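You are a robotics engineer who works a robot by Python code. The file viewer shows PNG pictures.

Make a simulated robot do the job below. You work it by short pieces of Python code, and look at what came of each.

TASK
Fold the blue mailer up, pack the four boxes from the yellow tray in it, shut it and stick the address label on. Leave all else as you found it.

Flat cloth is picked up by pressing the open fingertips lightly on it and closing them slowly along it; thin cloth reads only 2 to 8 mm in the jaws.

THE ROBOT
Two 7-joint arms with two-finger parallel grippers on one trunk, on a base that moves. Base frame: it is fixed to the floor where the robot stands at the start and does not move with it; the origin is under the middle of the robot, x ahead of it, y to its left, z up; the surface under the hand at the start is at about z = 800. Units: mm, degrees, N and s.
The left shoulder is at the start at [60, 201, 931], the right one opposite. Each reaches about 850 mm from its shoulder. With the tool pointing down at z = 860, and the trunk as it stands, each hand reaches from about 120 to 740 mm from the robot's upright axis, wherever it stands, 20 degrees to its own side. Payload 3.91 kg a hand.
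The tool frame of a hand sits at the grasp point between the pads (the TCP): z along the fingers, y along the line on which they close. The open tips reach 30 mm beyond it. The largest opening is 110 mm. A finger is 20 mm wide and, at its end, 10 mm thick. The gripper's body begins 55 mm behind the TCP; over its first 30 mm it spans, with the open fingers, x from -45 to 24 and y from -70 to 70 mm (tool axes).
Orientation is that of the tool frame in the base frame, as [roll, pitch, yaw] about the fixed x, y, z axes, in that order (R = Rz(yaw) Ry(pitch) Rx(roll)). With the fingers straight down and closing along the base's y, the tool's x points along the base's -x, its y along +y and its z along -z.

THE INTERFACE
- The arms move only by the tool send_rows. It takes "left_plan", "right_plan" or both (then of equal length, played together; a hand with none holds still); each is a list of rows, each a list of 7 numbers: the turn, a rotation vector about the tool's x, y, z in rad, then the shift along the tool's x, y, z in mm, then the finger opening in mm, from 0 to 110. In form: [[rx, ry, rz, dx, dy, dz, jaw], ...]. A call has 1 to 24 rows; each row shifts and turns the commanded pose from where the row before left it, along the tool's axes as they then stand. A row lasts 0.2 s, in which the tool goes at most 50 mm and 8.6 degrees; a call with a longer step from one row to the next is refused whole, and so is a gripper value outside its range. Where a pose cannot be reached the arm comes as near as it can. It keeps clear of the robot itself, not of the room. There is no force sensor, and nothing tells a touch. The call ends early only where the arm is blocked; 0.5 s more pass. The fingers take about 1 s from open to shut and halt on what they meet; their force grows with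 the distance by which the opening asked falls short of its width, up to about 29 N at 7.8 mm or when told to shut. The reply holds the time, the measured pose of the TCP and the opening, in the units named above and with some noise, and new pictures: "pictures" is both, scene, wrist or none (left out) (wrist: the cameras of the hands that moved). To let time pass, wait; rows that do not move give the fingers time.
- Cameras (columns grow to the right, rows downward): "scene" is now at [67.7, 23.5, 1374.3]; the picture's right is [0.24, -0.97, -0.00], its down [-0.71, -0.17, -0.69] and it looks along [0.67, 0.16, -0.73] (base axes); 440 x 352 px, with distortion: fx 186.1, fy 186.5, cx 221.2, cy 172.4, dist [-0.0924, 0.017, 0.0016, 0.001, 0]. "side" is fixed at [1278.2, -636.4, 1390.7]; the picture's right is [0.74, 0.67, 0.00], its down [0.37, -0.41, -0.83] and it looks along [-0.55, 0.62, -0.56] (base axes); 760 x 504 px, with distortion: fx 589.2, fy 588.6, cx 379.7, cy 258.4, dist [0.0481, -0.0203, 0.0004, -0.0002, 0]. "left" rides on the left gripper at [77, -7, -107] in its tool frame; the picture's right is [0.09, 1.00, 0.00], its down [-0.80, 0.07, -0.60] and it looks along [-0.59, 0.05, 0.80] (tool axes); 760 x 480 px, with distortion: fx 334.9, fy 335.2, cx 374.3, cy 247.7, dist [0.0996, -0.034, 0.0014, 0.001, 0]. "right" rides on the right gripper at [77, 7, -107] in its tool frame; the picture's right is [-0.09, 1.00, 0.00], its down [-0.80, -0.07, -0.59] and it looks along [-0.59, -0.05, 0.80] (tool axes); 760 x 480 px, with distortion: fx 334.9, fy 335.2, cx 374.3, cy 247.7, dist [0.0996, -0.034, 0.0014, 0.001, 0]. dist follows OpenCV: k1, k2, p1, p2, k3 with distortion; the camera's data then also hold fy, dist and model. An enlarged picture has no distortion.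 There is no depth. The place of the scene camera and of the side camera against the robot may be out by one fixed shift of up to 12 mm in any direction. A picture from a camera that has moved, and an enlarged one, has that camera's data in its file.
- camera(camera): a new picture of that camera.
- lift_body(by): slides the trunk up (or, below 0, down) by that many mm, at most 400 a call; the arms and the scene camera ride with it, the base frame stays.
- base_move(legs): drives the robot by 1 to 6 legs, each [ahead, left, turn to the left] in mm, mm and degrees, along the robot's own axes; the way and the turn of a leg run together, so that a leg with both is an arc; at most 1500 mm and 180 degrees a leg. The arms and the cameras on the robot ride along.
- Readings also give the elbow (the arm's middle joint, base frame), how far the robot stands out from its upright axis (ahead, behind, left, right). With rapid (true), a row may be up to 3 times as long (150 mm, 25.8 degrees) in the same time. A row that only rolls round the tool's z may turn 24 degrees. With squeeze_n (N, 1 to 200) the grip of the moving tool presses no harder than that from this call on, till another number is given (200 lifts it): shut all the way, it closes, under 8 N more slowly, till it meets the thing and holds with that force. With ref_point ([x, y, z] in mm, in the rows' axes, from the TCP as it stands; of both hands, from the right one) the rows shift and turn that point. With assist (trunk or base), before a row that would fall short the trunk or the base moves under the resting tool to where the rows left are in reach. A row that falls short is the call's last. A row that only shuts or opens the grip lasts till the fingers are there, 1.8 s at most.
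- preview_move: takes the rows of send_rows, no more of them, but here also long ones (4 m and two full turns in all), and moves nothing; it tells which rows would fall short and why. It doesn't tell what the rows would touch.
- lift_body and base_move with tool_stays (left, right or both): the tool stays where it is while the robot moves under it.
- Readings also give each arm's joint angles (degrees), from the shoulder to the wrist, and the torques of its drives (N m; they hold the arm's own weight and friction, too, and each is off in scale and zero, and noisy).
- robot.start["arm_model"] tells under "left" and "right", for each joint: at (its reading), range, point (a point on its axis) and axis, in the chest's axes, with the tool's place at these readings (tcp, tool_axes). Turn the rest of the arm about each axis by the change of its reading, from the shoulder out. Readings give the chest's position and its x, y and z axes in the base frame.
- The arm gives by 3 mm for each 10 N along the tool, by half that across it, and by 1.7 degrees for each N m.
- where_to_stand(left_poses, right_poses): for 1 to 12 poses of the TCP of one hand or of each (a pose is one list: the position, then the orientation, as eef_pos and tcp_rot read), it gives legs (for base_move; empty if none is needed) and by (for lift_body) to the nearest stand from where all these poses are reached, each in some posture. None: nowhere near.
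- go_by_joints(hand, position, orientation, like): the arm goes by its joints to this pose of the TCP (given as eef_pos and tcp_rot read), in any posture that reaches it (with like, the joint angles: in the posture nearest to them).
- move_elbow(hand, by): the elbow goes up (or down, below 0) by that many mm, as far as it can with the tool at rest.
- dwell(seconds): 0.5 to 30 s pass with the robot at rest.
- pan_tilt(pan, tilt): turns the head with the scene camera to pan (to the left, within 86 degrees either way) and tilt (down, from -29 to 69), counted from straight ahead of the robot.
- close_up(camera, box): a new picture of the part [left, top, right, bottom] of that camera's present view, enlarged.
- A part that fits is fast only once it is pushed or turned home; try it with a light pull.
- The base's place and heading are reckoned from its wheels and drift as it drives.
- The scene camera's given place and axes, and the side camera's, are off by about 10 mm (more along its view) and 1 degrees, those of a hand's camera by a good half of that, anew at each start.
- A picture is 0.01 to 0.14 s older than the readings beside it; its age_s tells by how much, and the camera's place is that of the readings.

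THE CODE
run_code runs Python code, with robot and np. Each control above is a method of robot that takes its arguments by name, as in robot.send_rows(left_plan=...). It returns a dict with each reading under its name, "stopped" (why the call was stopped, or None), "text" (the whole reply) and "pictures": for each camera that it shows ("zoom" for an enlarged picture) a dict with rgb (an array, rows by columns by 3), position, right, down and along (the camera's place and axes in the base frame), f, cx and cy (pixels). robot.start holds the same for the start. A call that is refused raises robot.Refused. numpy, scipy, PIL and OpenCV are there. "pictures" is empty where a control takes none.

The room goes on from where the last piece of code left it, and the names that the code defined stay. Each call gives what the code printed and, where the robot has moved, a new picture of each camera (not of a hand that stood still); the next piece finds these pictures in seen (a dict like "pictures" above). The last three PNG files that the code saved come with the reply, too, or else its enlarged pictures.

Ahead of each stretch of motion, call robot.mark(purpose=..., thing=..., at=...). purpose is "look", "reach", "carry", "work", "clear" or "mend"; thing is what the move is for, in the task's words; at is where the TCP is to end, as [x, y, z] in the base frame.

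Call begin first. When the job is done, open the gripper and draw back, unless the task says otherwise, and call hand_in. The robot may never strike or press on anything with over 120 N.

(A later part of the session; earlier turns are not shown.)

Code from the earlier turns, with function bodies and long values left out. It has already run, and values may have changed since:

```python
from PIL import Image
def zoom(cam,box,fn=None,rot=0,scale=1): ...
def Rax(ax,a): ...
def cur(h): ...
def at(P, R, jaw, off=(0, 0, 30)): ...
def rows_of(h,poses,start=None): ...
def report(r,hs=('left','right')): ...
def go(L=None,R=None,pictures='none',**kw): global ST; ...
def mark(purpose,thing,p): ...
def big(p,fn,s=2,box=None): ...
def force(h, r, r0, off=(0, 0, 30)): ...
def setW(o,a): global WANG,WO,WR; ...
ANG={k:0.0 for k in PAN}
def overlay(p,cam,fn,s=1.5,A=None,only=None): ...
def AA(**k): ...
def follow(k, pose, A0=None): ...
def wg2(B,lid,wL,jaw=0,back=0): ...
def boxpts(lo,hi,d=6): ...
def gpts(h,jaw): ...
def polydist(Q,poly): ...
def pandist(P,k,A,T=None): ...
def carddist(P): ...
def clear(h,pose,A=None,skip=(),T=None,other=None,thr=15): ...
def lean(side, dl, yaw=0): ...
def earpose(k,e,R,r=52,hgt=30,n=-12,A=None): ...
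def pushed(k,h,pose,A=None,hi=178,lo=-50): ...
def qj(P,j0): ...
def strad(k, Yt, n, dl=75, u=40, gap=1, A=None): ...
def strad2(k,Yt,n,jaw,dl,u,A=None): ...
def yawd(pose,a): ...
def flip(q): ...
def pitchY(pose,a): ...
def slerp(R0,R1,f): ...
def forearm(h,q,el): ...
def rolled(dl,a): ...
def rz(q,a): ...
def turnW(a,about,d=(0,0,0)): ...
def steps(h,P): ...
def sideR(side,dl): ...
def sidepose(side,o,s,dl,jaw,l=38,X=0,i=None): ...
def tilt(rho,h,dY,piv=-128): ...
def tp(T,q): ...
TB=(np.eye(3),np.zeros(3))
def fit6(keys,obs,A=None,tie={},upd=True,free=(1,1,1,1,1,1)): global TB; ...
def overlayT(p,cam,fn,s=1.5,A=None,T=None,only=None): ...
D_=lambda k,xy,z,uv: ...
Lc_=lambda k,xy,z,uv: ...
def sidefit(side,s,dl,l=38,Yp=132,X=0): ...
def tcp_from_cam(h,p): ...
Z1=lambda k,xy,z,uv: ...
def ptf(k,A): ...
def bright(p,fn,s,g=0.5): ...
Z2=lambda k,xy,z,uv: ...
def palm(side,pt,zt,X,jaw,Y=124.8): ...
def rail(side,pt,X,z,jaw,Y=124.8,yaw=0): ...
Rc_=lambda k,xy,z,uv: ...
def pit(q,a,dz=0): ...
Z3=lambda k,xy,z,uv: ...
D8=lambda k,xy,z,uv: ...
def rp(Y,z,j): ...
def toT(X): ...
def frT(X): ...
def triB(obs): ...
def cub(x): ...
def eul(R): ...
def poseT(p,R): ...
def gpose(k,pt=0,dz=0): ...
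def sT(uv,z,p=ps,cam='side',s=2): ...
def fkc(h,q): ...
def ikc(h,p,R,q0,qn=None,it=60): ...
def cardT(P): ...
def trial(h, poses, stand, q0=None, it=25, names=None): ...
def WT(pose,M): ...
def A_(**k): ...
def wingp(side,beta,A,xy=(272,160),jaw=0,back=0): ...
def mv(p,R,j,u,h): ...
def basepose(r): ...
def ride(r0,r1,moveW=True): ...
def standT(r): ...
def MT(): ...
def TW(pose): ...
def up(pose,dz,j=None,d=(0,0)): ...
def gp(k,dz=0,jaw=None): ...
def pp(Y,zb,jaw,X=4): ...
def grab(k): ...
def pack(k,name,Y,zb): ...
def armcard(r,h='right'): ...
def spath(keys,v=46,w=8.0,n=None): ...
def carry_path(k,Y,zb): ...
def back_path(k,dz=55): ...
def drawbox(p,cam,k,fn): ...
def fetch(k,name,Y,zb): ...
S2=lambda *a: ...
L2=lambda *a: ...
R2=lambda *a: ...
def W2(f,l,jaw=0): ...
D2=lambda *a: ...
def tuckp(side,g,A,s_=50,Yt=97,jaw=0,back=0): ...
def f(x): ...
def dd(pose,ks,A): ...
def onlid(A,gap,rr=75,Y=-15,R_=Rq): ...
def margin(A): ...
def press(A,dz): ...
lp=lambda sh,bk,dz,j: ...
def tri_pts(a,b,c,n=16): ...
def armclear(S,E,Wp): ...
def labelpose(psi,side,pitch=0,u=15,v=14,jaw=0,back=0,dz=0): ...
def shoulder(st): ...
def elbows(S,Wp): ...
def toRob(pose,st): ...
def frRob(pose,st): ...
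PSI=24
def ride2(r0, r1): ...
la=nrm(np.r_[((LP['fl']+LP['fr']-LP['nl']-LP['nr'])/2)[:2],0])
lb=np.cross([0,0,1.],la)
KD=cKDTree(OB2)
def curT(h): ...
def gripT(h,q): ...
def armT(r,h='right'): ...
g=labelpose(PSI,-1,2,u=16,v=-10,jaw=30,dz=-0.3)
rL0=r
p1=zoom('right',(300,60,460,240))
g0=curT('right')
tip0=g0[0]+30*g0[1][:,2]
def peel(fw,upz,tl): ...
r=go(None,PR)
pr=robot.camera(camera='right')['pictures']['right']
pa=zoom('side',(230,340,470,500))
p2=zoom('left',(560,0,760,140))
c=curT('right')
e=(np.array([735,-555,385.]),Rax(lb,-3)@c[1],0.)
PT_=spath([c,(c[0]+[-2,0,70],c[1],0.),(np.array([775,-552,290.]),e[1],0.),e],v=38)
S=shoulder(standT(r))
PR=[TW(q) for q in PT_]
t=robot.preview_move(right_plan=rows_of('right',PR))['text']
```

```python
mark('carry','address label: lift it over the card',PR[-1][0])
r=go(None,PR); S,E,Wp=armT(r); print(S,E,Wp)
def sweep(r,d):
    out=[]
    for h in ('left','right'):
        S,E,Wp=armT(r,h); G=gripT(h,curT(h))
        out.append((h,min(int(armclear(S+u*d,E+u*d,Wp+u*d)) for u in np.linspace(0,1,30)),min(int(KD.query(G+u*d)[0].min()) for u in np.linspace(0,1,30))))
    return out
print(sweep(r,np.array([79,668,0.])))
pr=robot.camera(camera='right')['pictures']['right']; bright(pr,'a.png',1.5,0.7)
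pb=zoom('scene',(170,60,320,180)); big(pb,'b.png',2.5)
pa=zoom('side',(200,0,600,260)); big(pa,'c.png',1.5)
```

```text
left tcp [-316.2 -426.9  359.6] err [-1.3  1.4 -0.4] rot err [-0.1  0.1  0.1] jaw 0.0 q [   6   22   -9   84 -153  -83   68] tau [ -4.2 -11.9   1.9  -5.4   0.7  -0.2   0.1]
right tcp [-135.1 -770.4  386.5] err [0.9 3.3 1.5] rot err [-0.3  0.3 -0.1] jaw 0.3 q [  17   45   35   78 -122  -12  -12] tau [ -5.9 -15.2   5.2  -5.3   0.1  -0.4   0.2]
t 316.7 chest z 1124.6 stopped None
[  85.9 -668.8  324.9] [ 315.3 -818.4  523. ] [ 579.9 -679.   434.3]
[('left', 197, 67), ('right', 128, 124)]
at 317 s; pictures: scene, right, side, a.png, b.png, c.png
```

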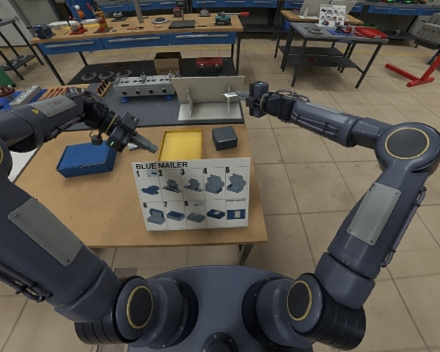

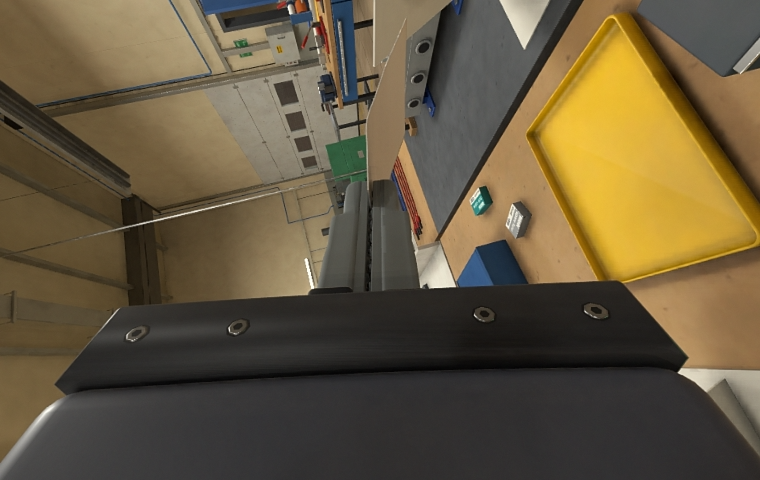

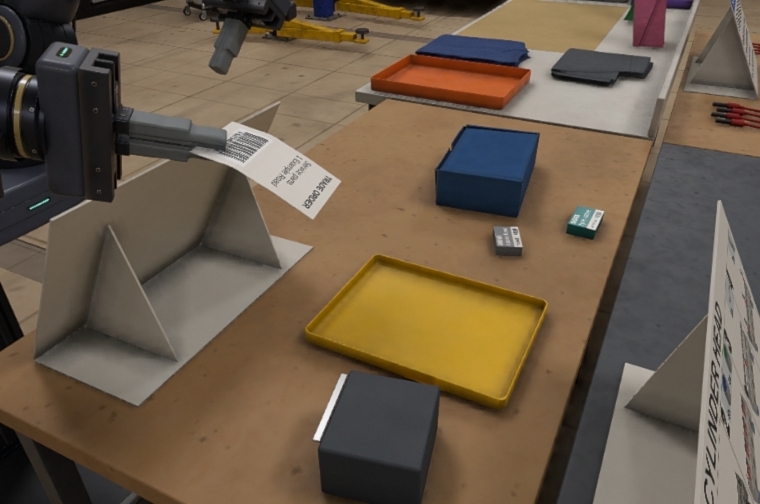

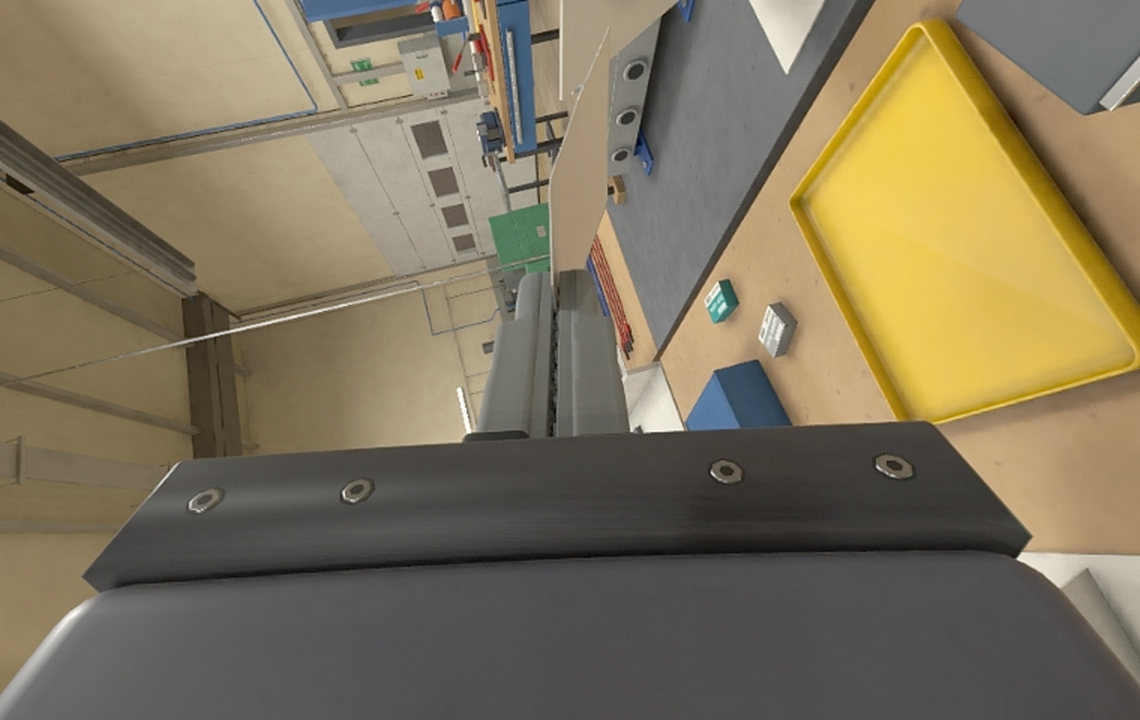

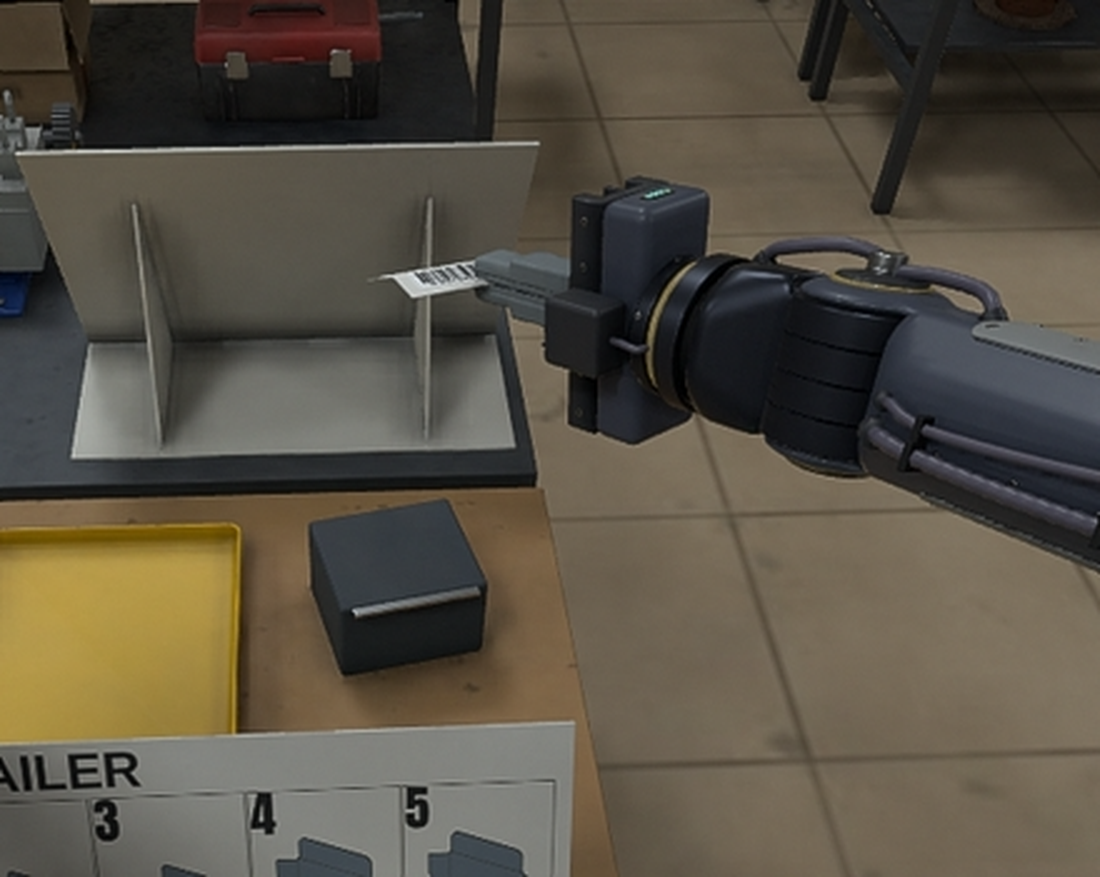

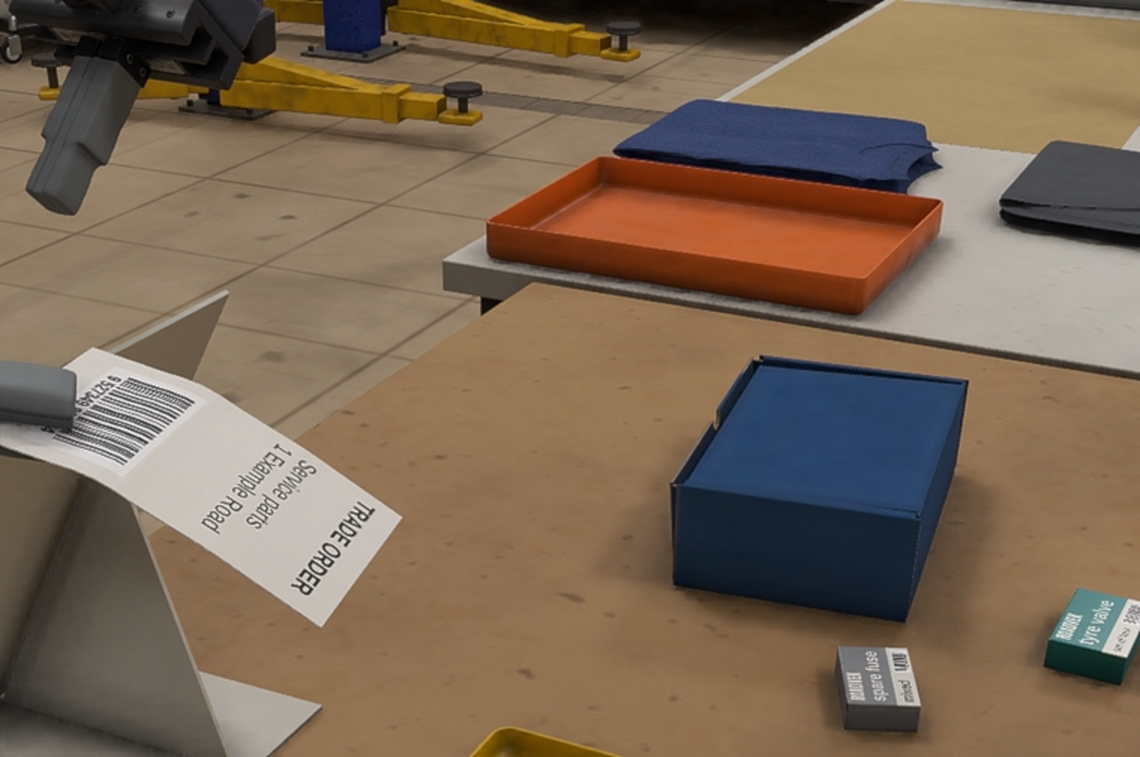

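```python
robot.mark(purpose='carry',thing='address label: take it to the mailer',at=[round(float(a),1) for a in frT([814,113,385])])
r0=r
r=robot.base_move(legs=[[77,668,0]]); ST=r; print(r['stopped'],standT(r)); ride2(r0,r); report(r)
pb=zoom('scene',(165,115,265,195)); bright(pb,'a.png',2.5,0.7)
pl=robot.camera(camera='left')['pictures']['left']; bright(pl,'b.png',2,0.7)
pa=zoom('side',(405,0,625,225)); bright(pa,'c.png',2,0.7)
```

```text
None (np.float64(106.14104246587337), np.float64(177.10214313852237), np.float64(-0.299022149074732), np.float64(324.50000000000006))
left tcp [-125.3  191.2  360.7] err [-0.4 -0.2  0.7] rot err [0.  0.1 0.1] jaw 0.0 q [   6   22   -9   84 -153  -83   68] tau [ -3.7 -11.4   1.8  -5.6   0.7  -0.3   0.1]
right tcp [  54.8 -153.6  385.9] err [1.6 1.  0.9] rot err [-0.1 -0.1  0.1] jaw 0.3 q [  19   46   38   78 -125  -11  -11] tau [ -6.4 -14.9   5.3  -5.5   0.1  -0.3   0.2]
t 320.4 chest z 1124.4 stopped None
at 320 s; pictures: scene, right, left, side, a.png, b.png, c.png
```

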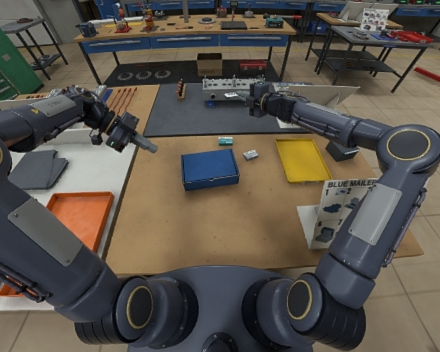

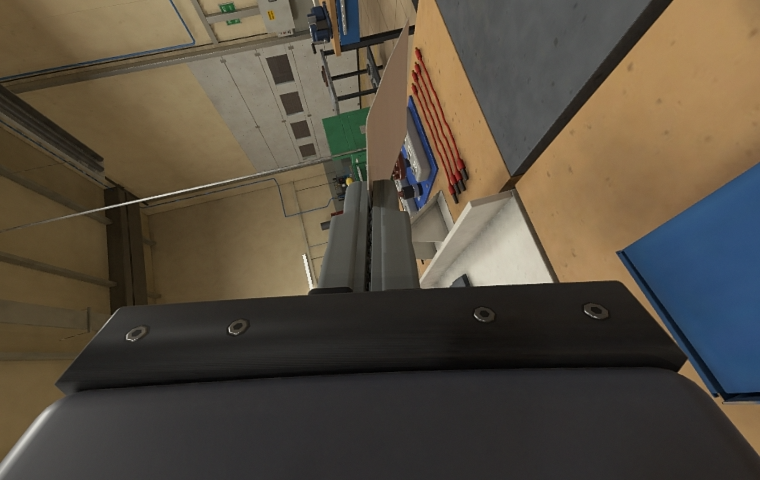

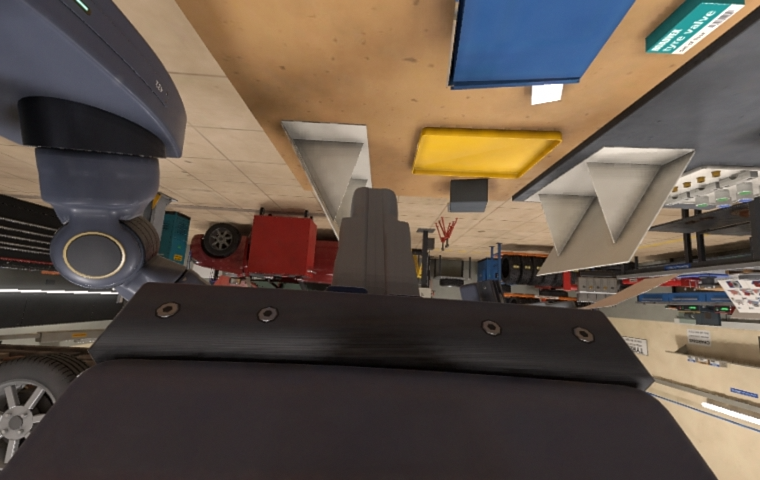

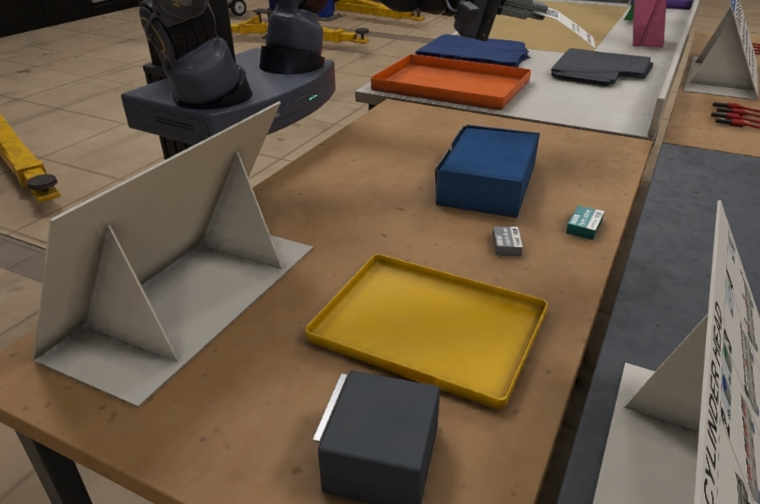

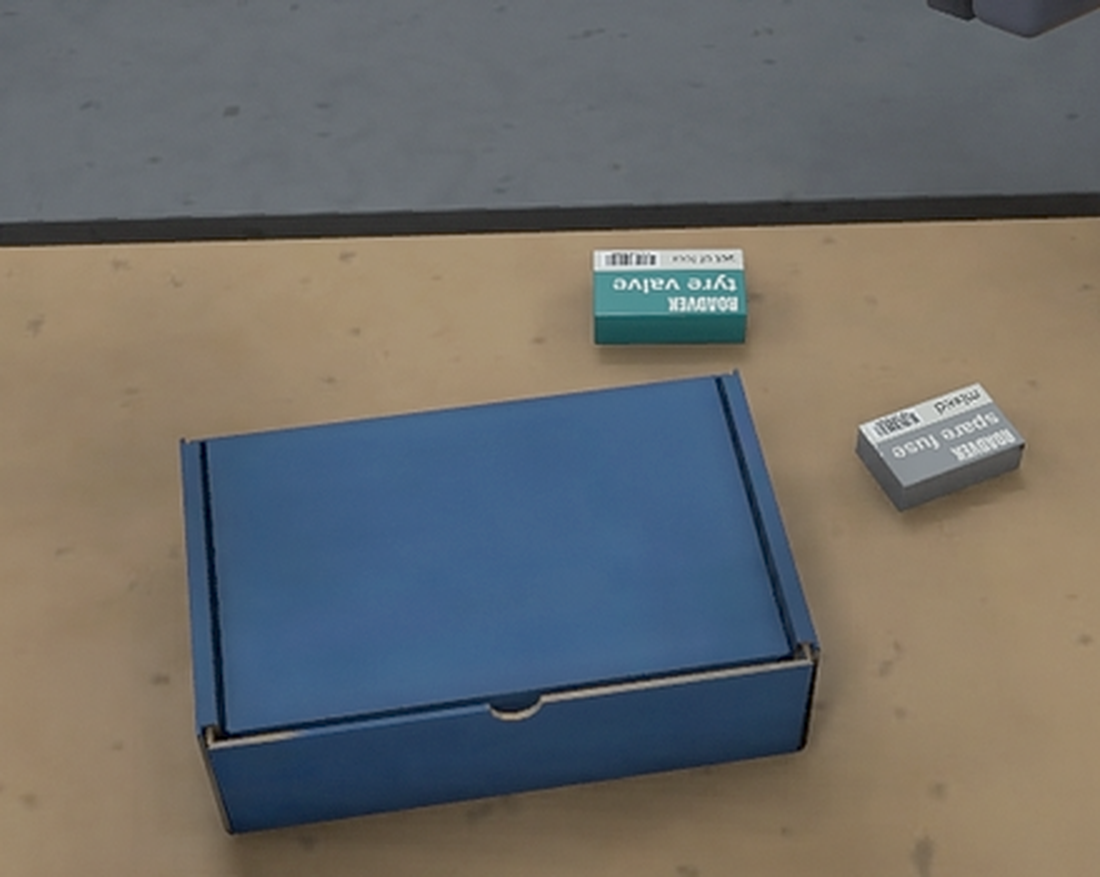

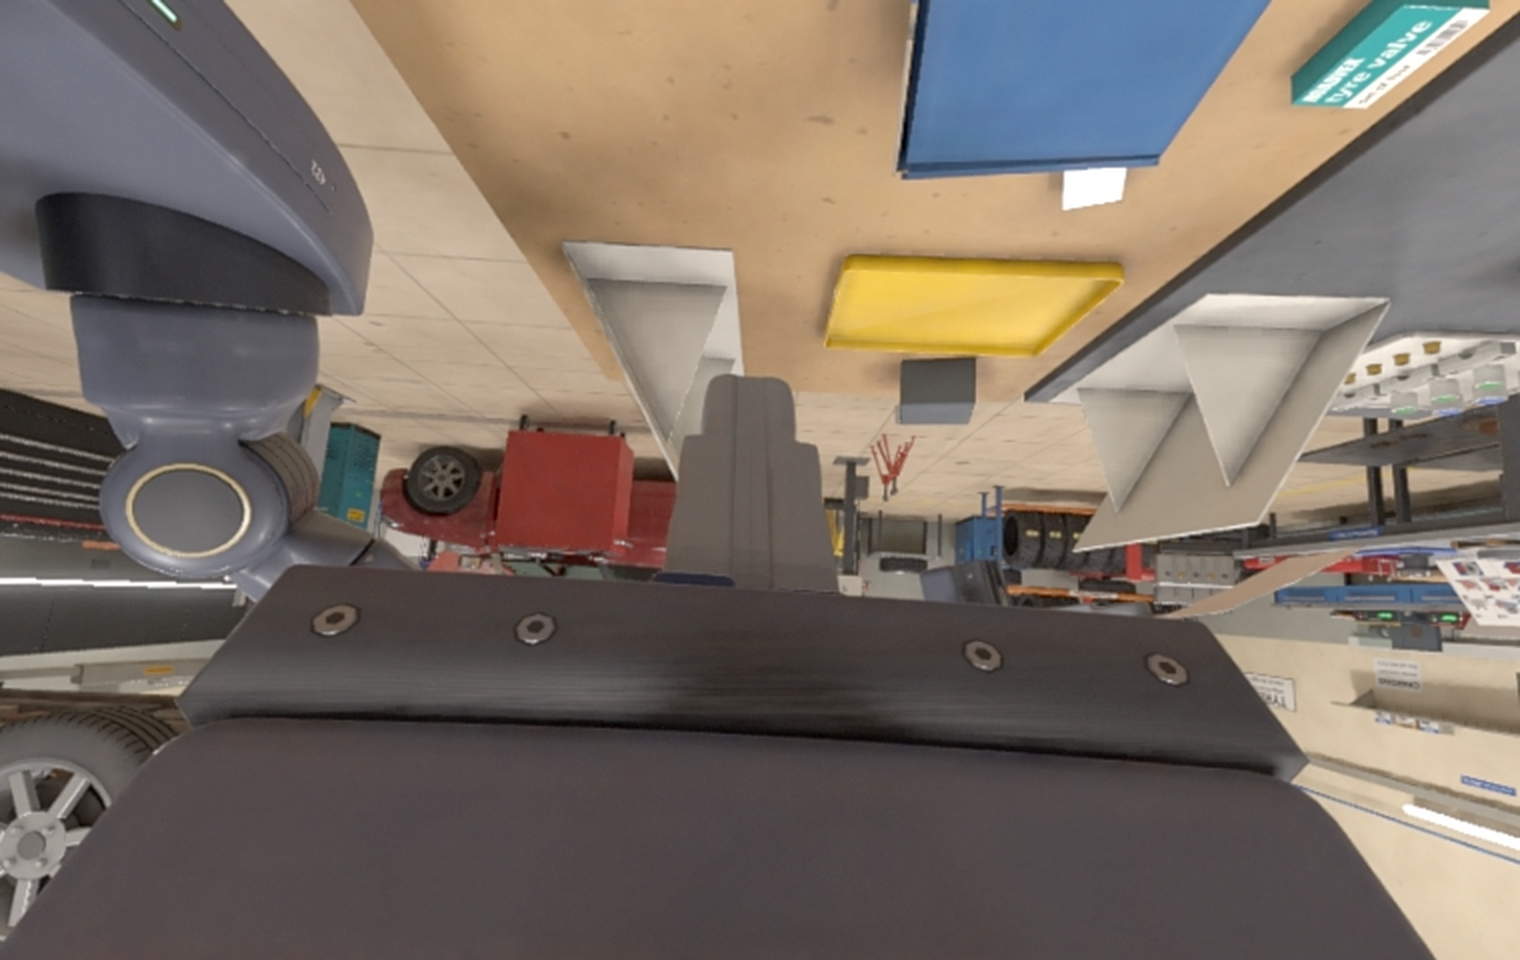

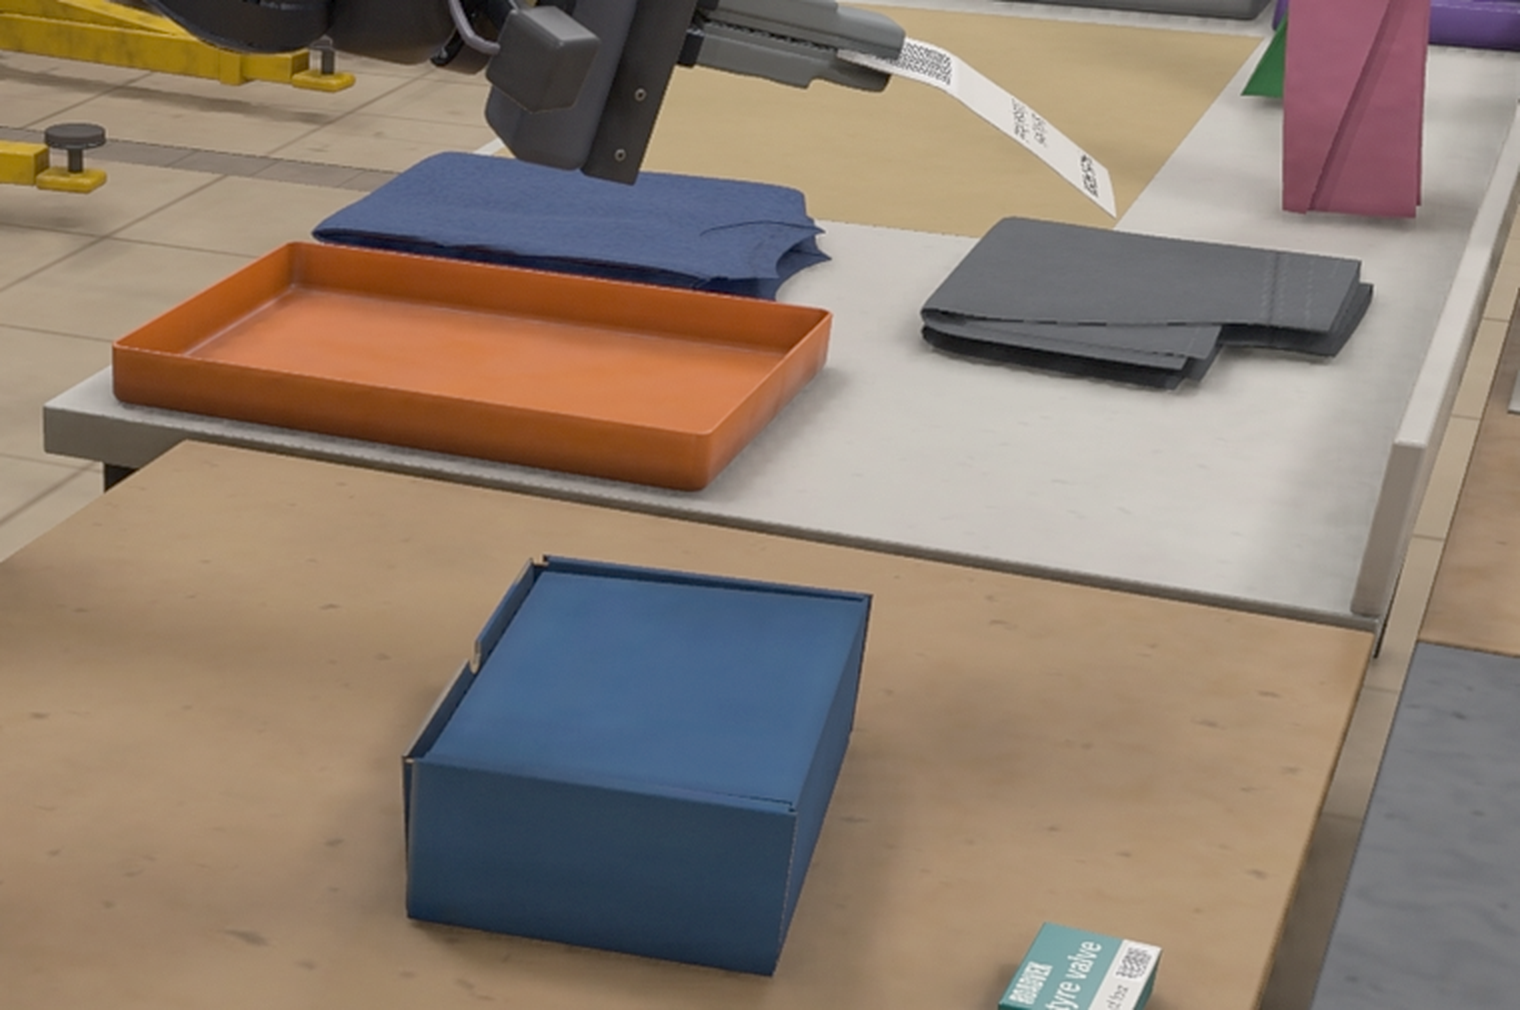

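```python
print(ANG); print(WO,WANG,TB)
W_old=(WO.copy(),WANG)
obs=[S2('oL',(82.6,205.5),0,(182,439)),S2('oR',(82.6,-205.5),0,(738,372)),S2('oL',(-82.6,205.5),0,(197,735)),S2('oR',(-82.6,-205.5),0,(820,648)),
S2('F',(-157.7,125.5),1.5,(208,746)),S2('F',(-157.7,-125.5),1.5,(811,661)),S2('F',(-82.5,125.5),0,(230,833)),S2('F',(-82.5,-125.5),0,(803,750)),
S2('lid',(317.5,117.6),0,(228,735)),S2('lid',(317.5,-117.6),0,(789,655))]
y=fit6([],obs,free=(1,1,0,0,0,1),upd=False)
obsL=[L2('oR',(-82.6,-205.5),0,(903,179)),L2('oR',(82.6,-205.5),0,(1158,165))]
y=fit6([],obs+obsL,free=(1,1,0,0,0,1),upd=False)
overlay(pb,'scene','a.png',2.5); overlay(pl,'left','b.png',2); overlay(pa,'side','c.png',2)
```

```text
{'base': 0.0, 'F': np.float64(86.32923328536381), 'B': np.float64(92.76362238345571), 'lid': np.float64(89.00541303797834), 'tuck': 89, 'eFL': 90, 'eBL': 90, 'oL': 89.3, 'sL': 88, 'iL': 92.7, 'wL': 91, 'eFR': 90, 'eBR': 90, 'oR': 90, 'sR': 88, 'iR': 92, 'wR': 91}
[669.8 378.1 799.9] 22.051261869307694 (array([[1., 0., 0.],
       [0., 1., 0.],
       [0., 0., 1.]]), array([0., 0., 0.]))
{} xyz,rpy [ 3.5 -2.6  0.   0.   0.  -0.5] 
res [1.4 1.4 0.9 0.2 0.3 0.6 2.6 2.8 0.6 0.5]
{} xyz,rpy [ 3.9 -2.5  0.   0.   0.  -0.4] 
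res [1.6 1.6 0.9 0.7 0.4 0.7 2.7 2.5 0.7 0.5 1.7 0.7]
at 320 s; pictures: a.png, b.png, c.png
```

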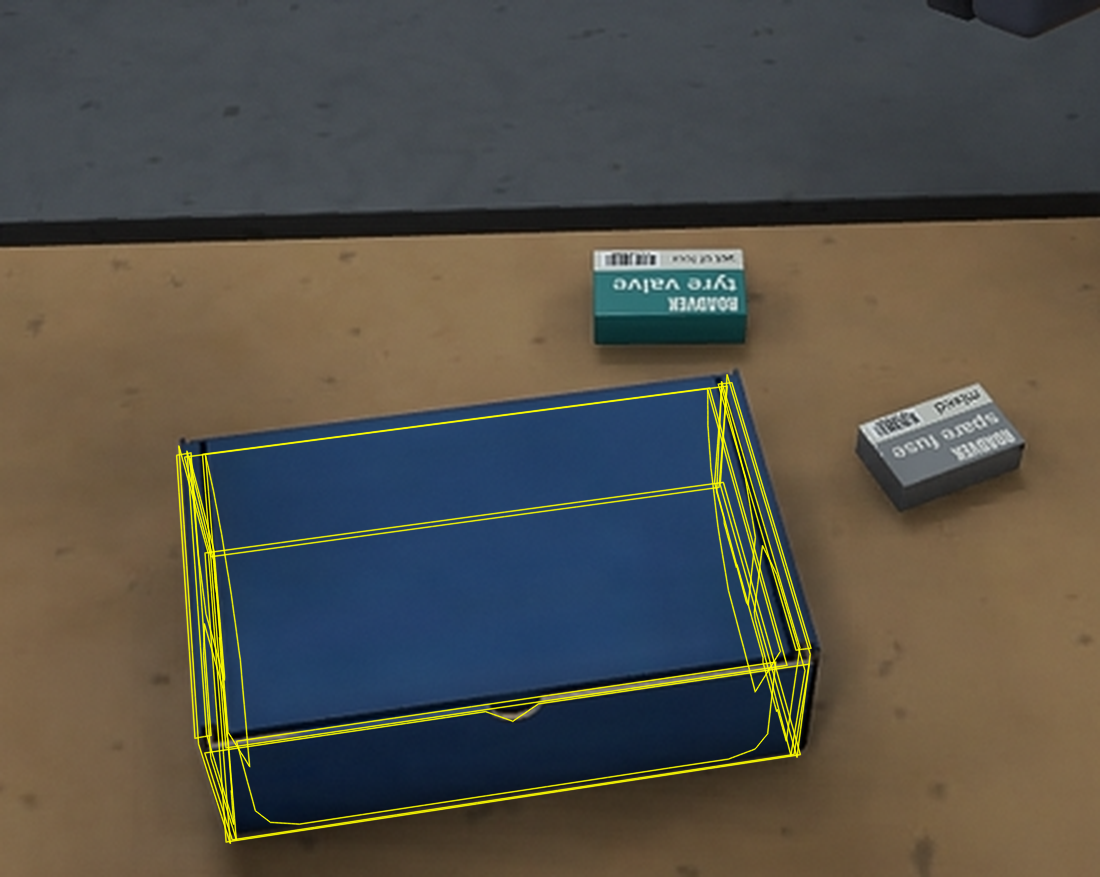

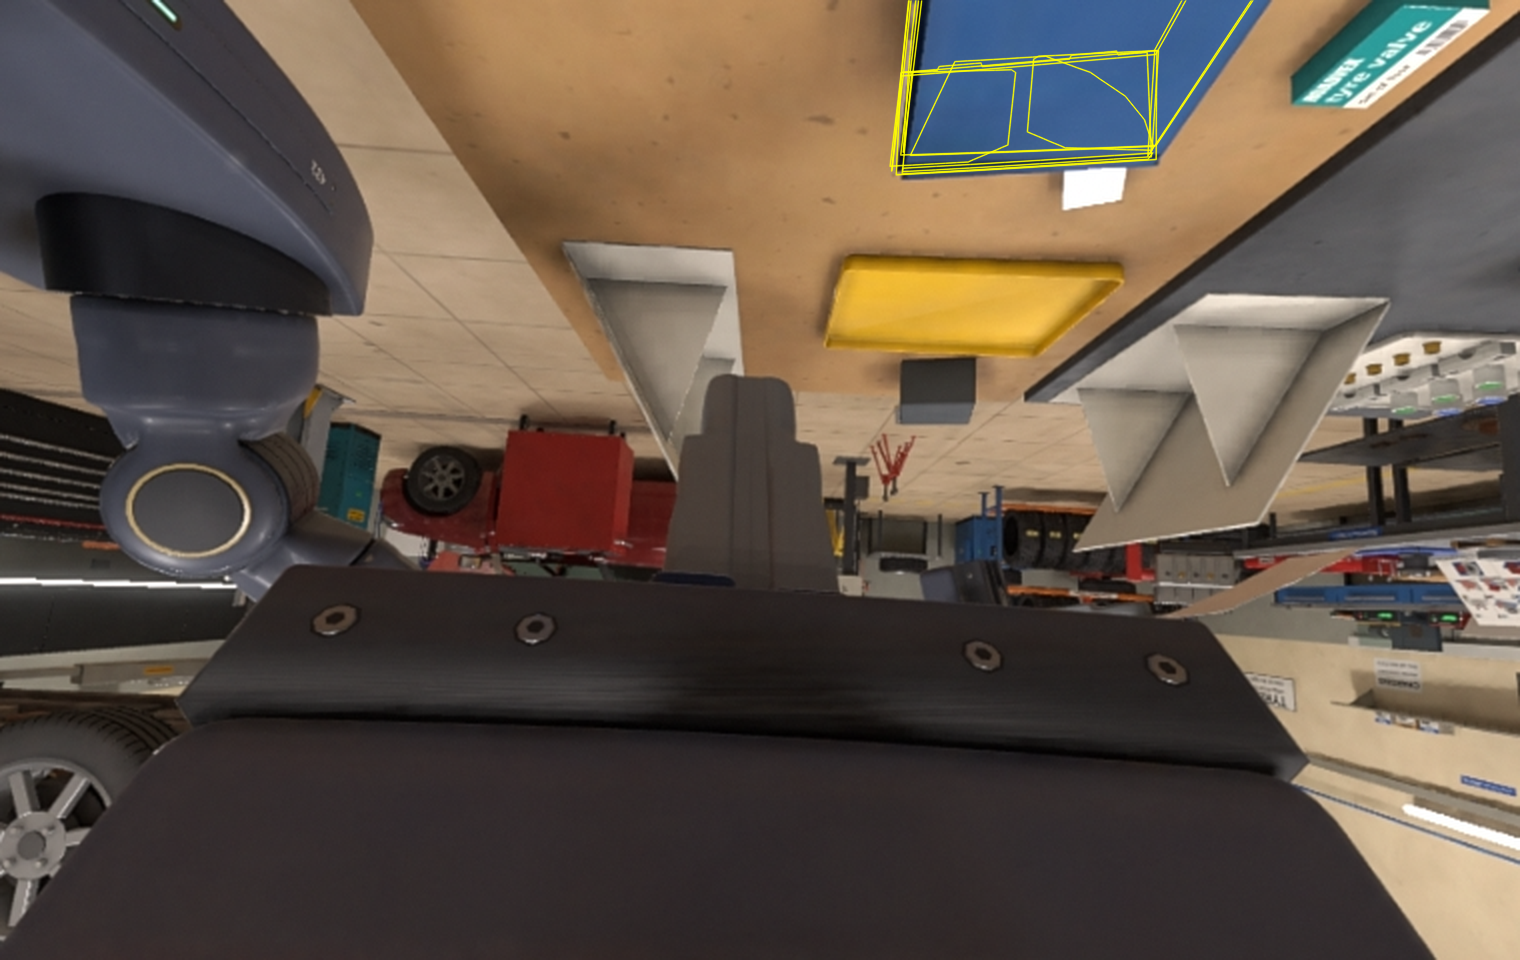

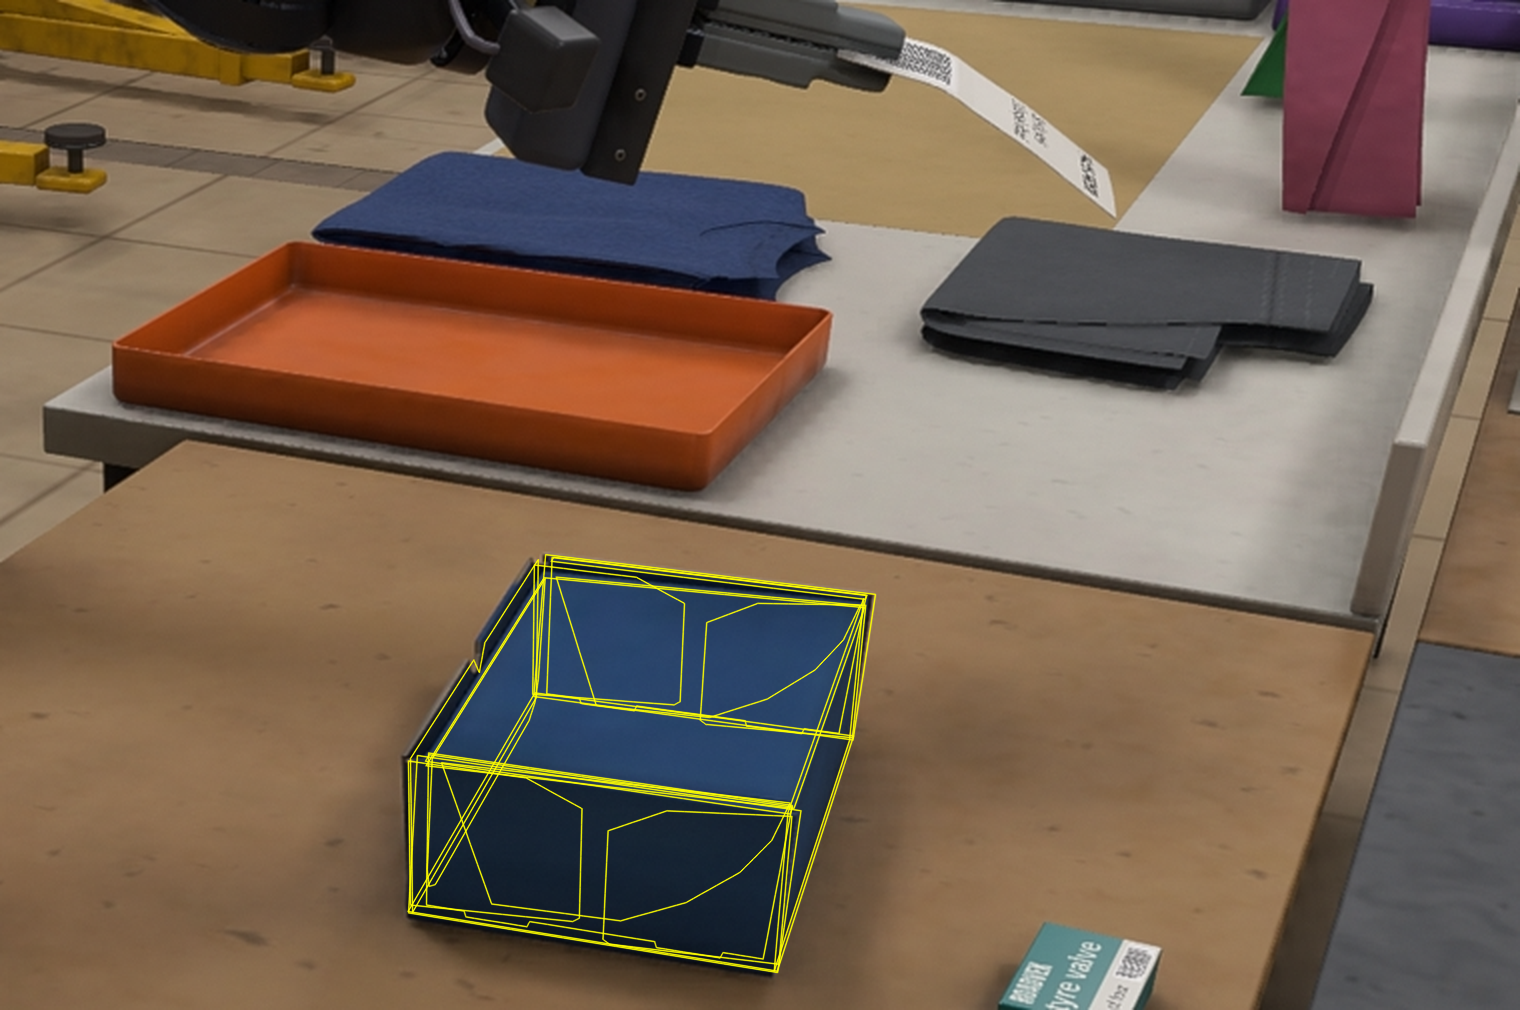

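```python
y=fit6([],obs+obsL,free=(1,1,0,0,0,1),upd=True)
for h in('left','right'):
    p,R,j=cur(h); print(h,np.round(p,1),np.round(R,2).T,j)
ps=robot.camera(camera='scene')['pictures']['scene']; Image.fromarray(ps['rgb']).resize((1100,880),Image.LANCZOS).save('a.png')
pr=robot.camera(camera='right')['pictures']['right']; Image.fromarray(pr['rgb']).resize((1520,960),Image.LANCZOS).save('b.png')
pd=robot.camera(camera='side')['pictures']['side']; Image.fromarray(pd['rgb']).resize((1520,1008),Image.LANCZOS).save('c.png')
```

```text
{} xyz,rpy [ 3.9 -2.5  0.   0.   0.  -0.4] 
res [1.6 1.6 0.9 0.7 0.4 0.7 2.7 2.5 0.7 0.5 1.7 0.7]
left [-130.1  193.   360. ] [[ 0.1  0.7 -0.7]
 [ 1.  -0.2  0. ]
 [-0.1 -0.7 -0.7]] 0.0
right [  50.3 -151.7  385. ] [[ 0.5 -0.9 -0.1]
 [-0.2 -0.  -1. ]
 [ 0.8  0.5 -0.2]] 0.0
at 320 s; pictures: a.png, b.png, c.png
```

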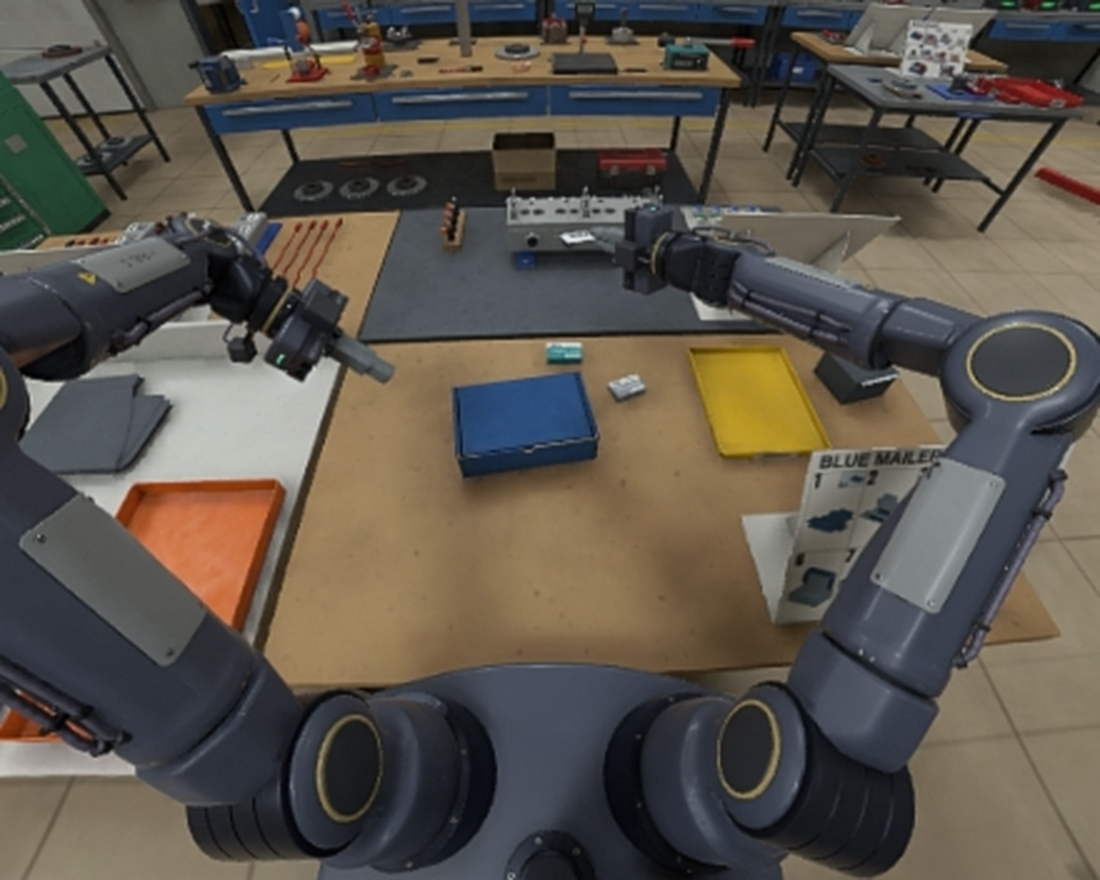

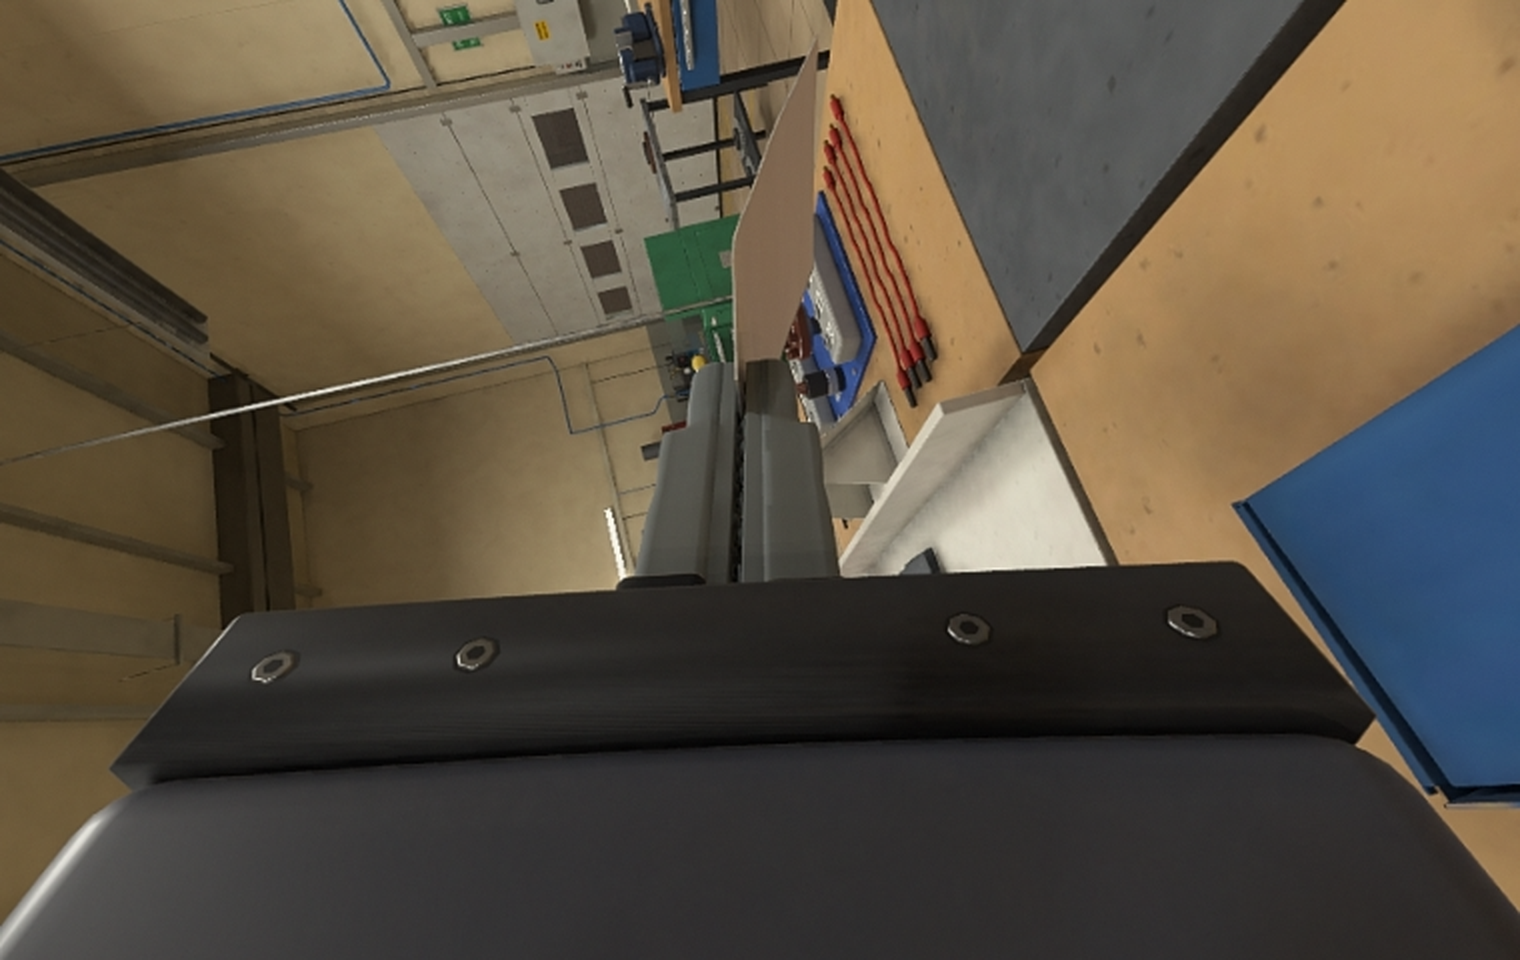

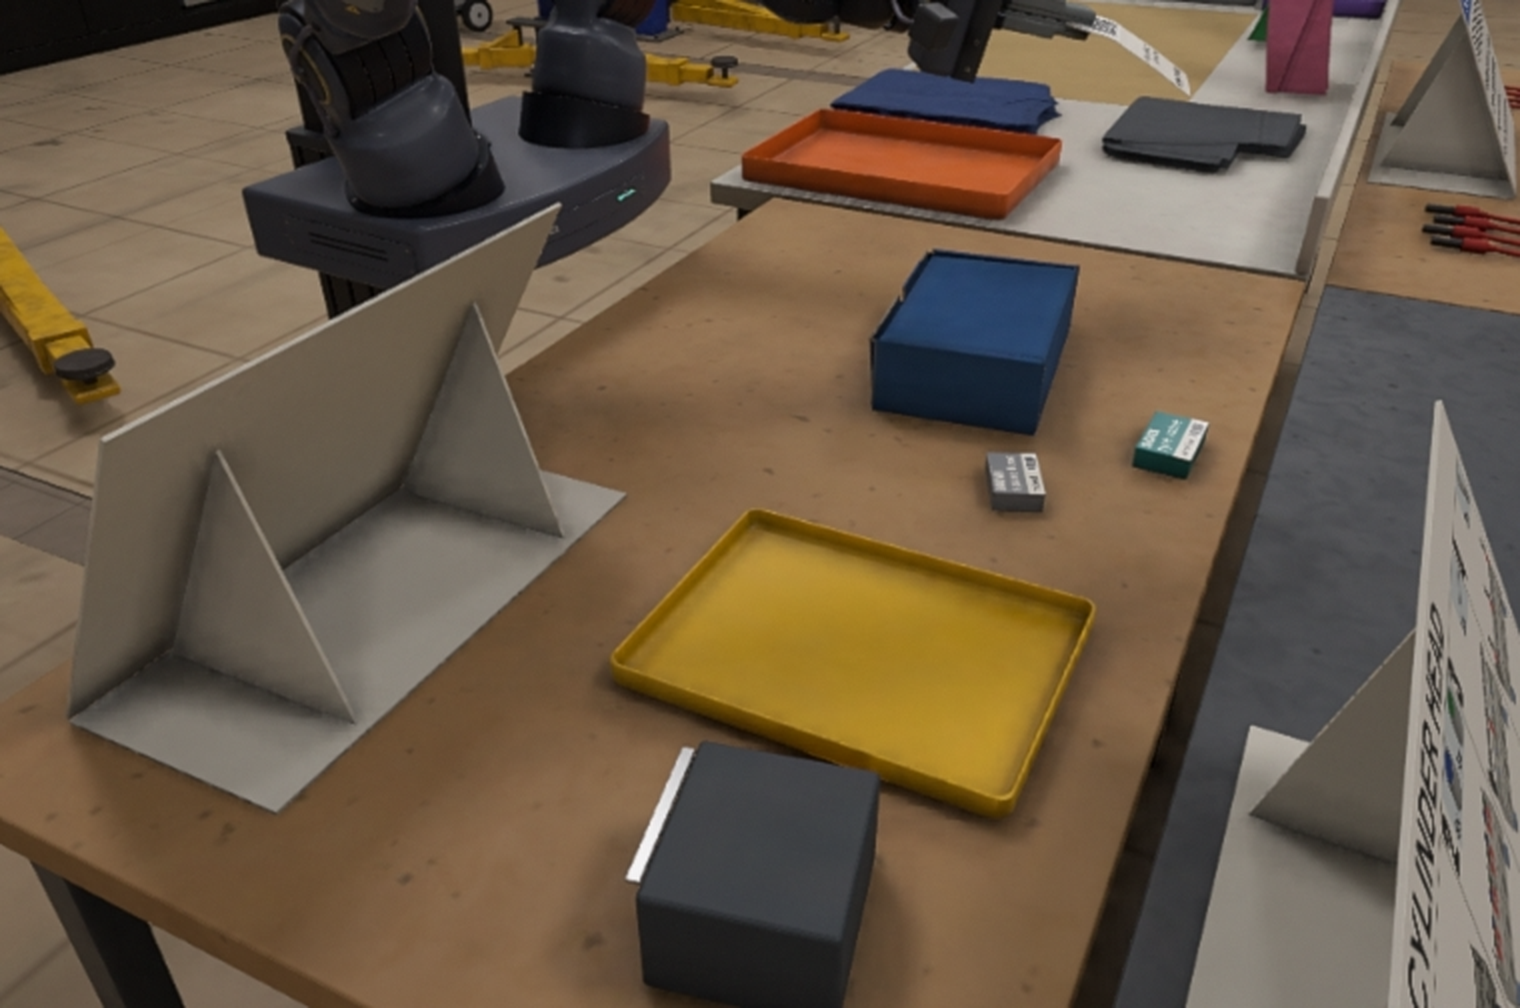

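```python
zr=zoom('right',[300,0,460,220],'a.png',scale=1.5)
zs=zoom('scene',[205,70,285,120],'b.png',scale=2.5)
zd=zoom('side',[480,0,620,70],'c.png',scale=2)
print(zr['rgb'].shape,zs['rgb'].shape,zd['rgb'].shape)
```

```text
(479, 760, 3) (351, 440, 3) (505, 760, 3)
at 320 s; pictures: a.png, b.png, c.png
```

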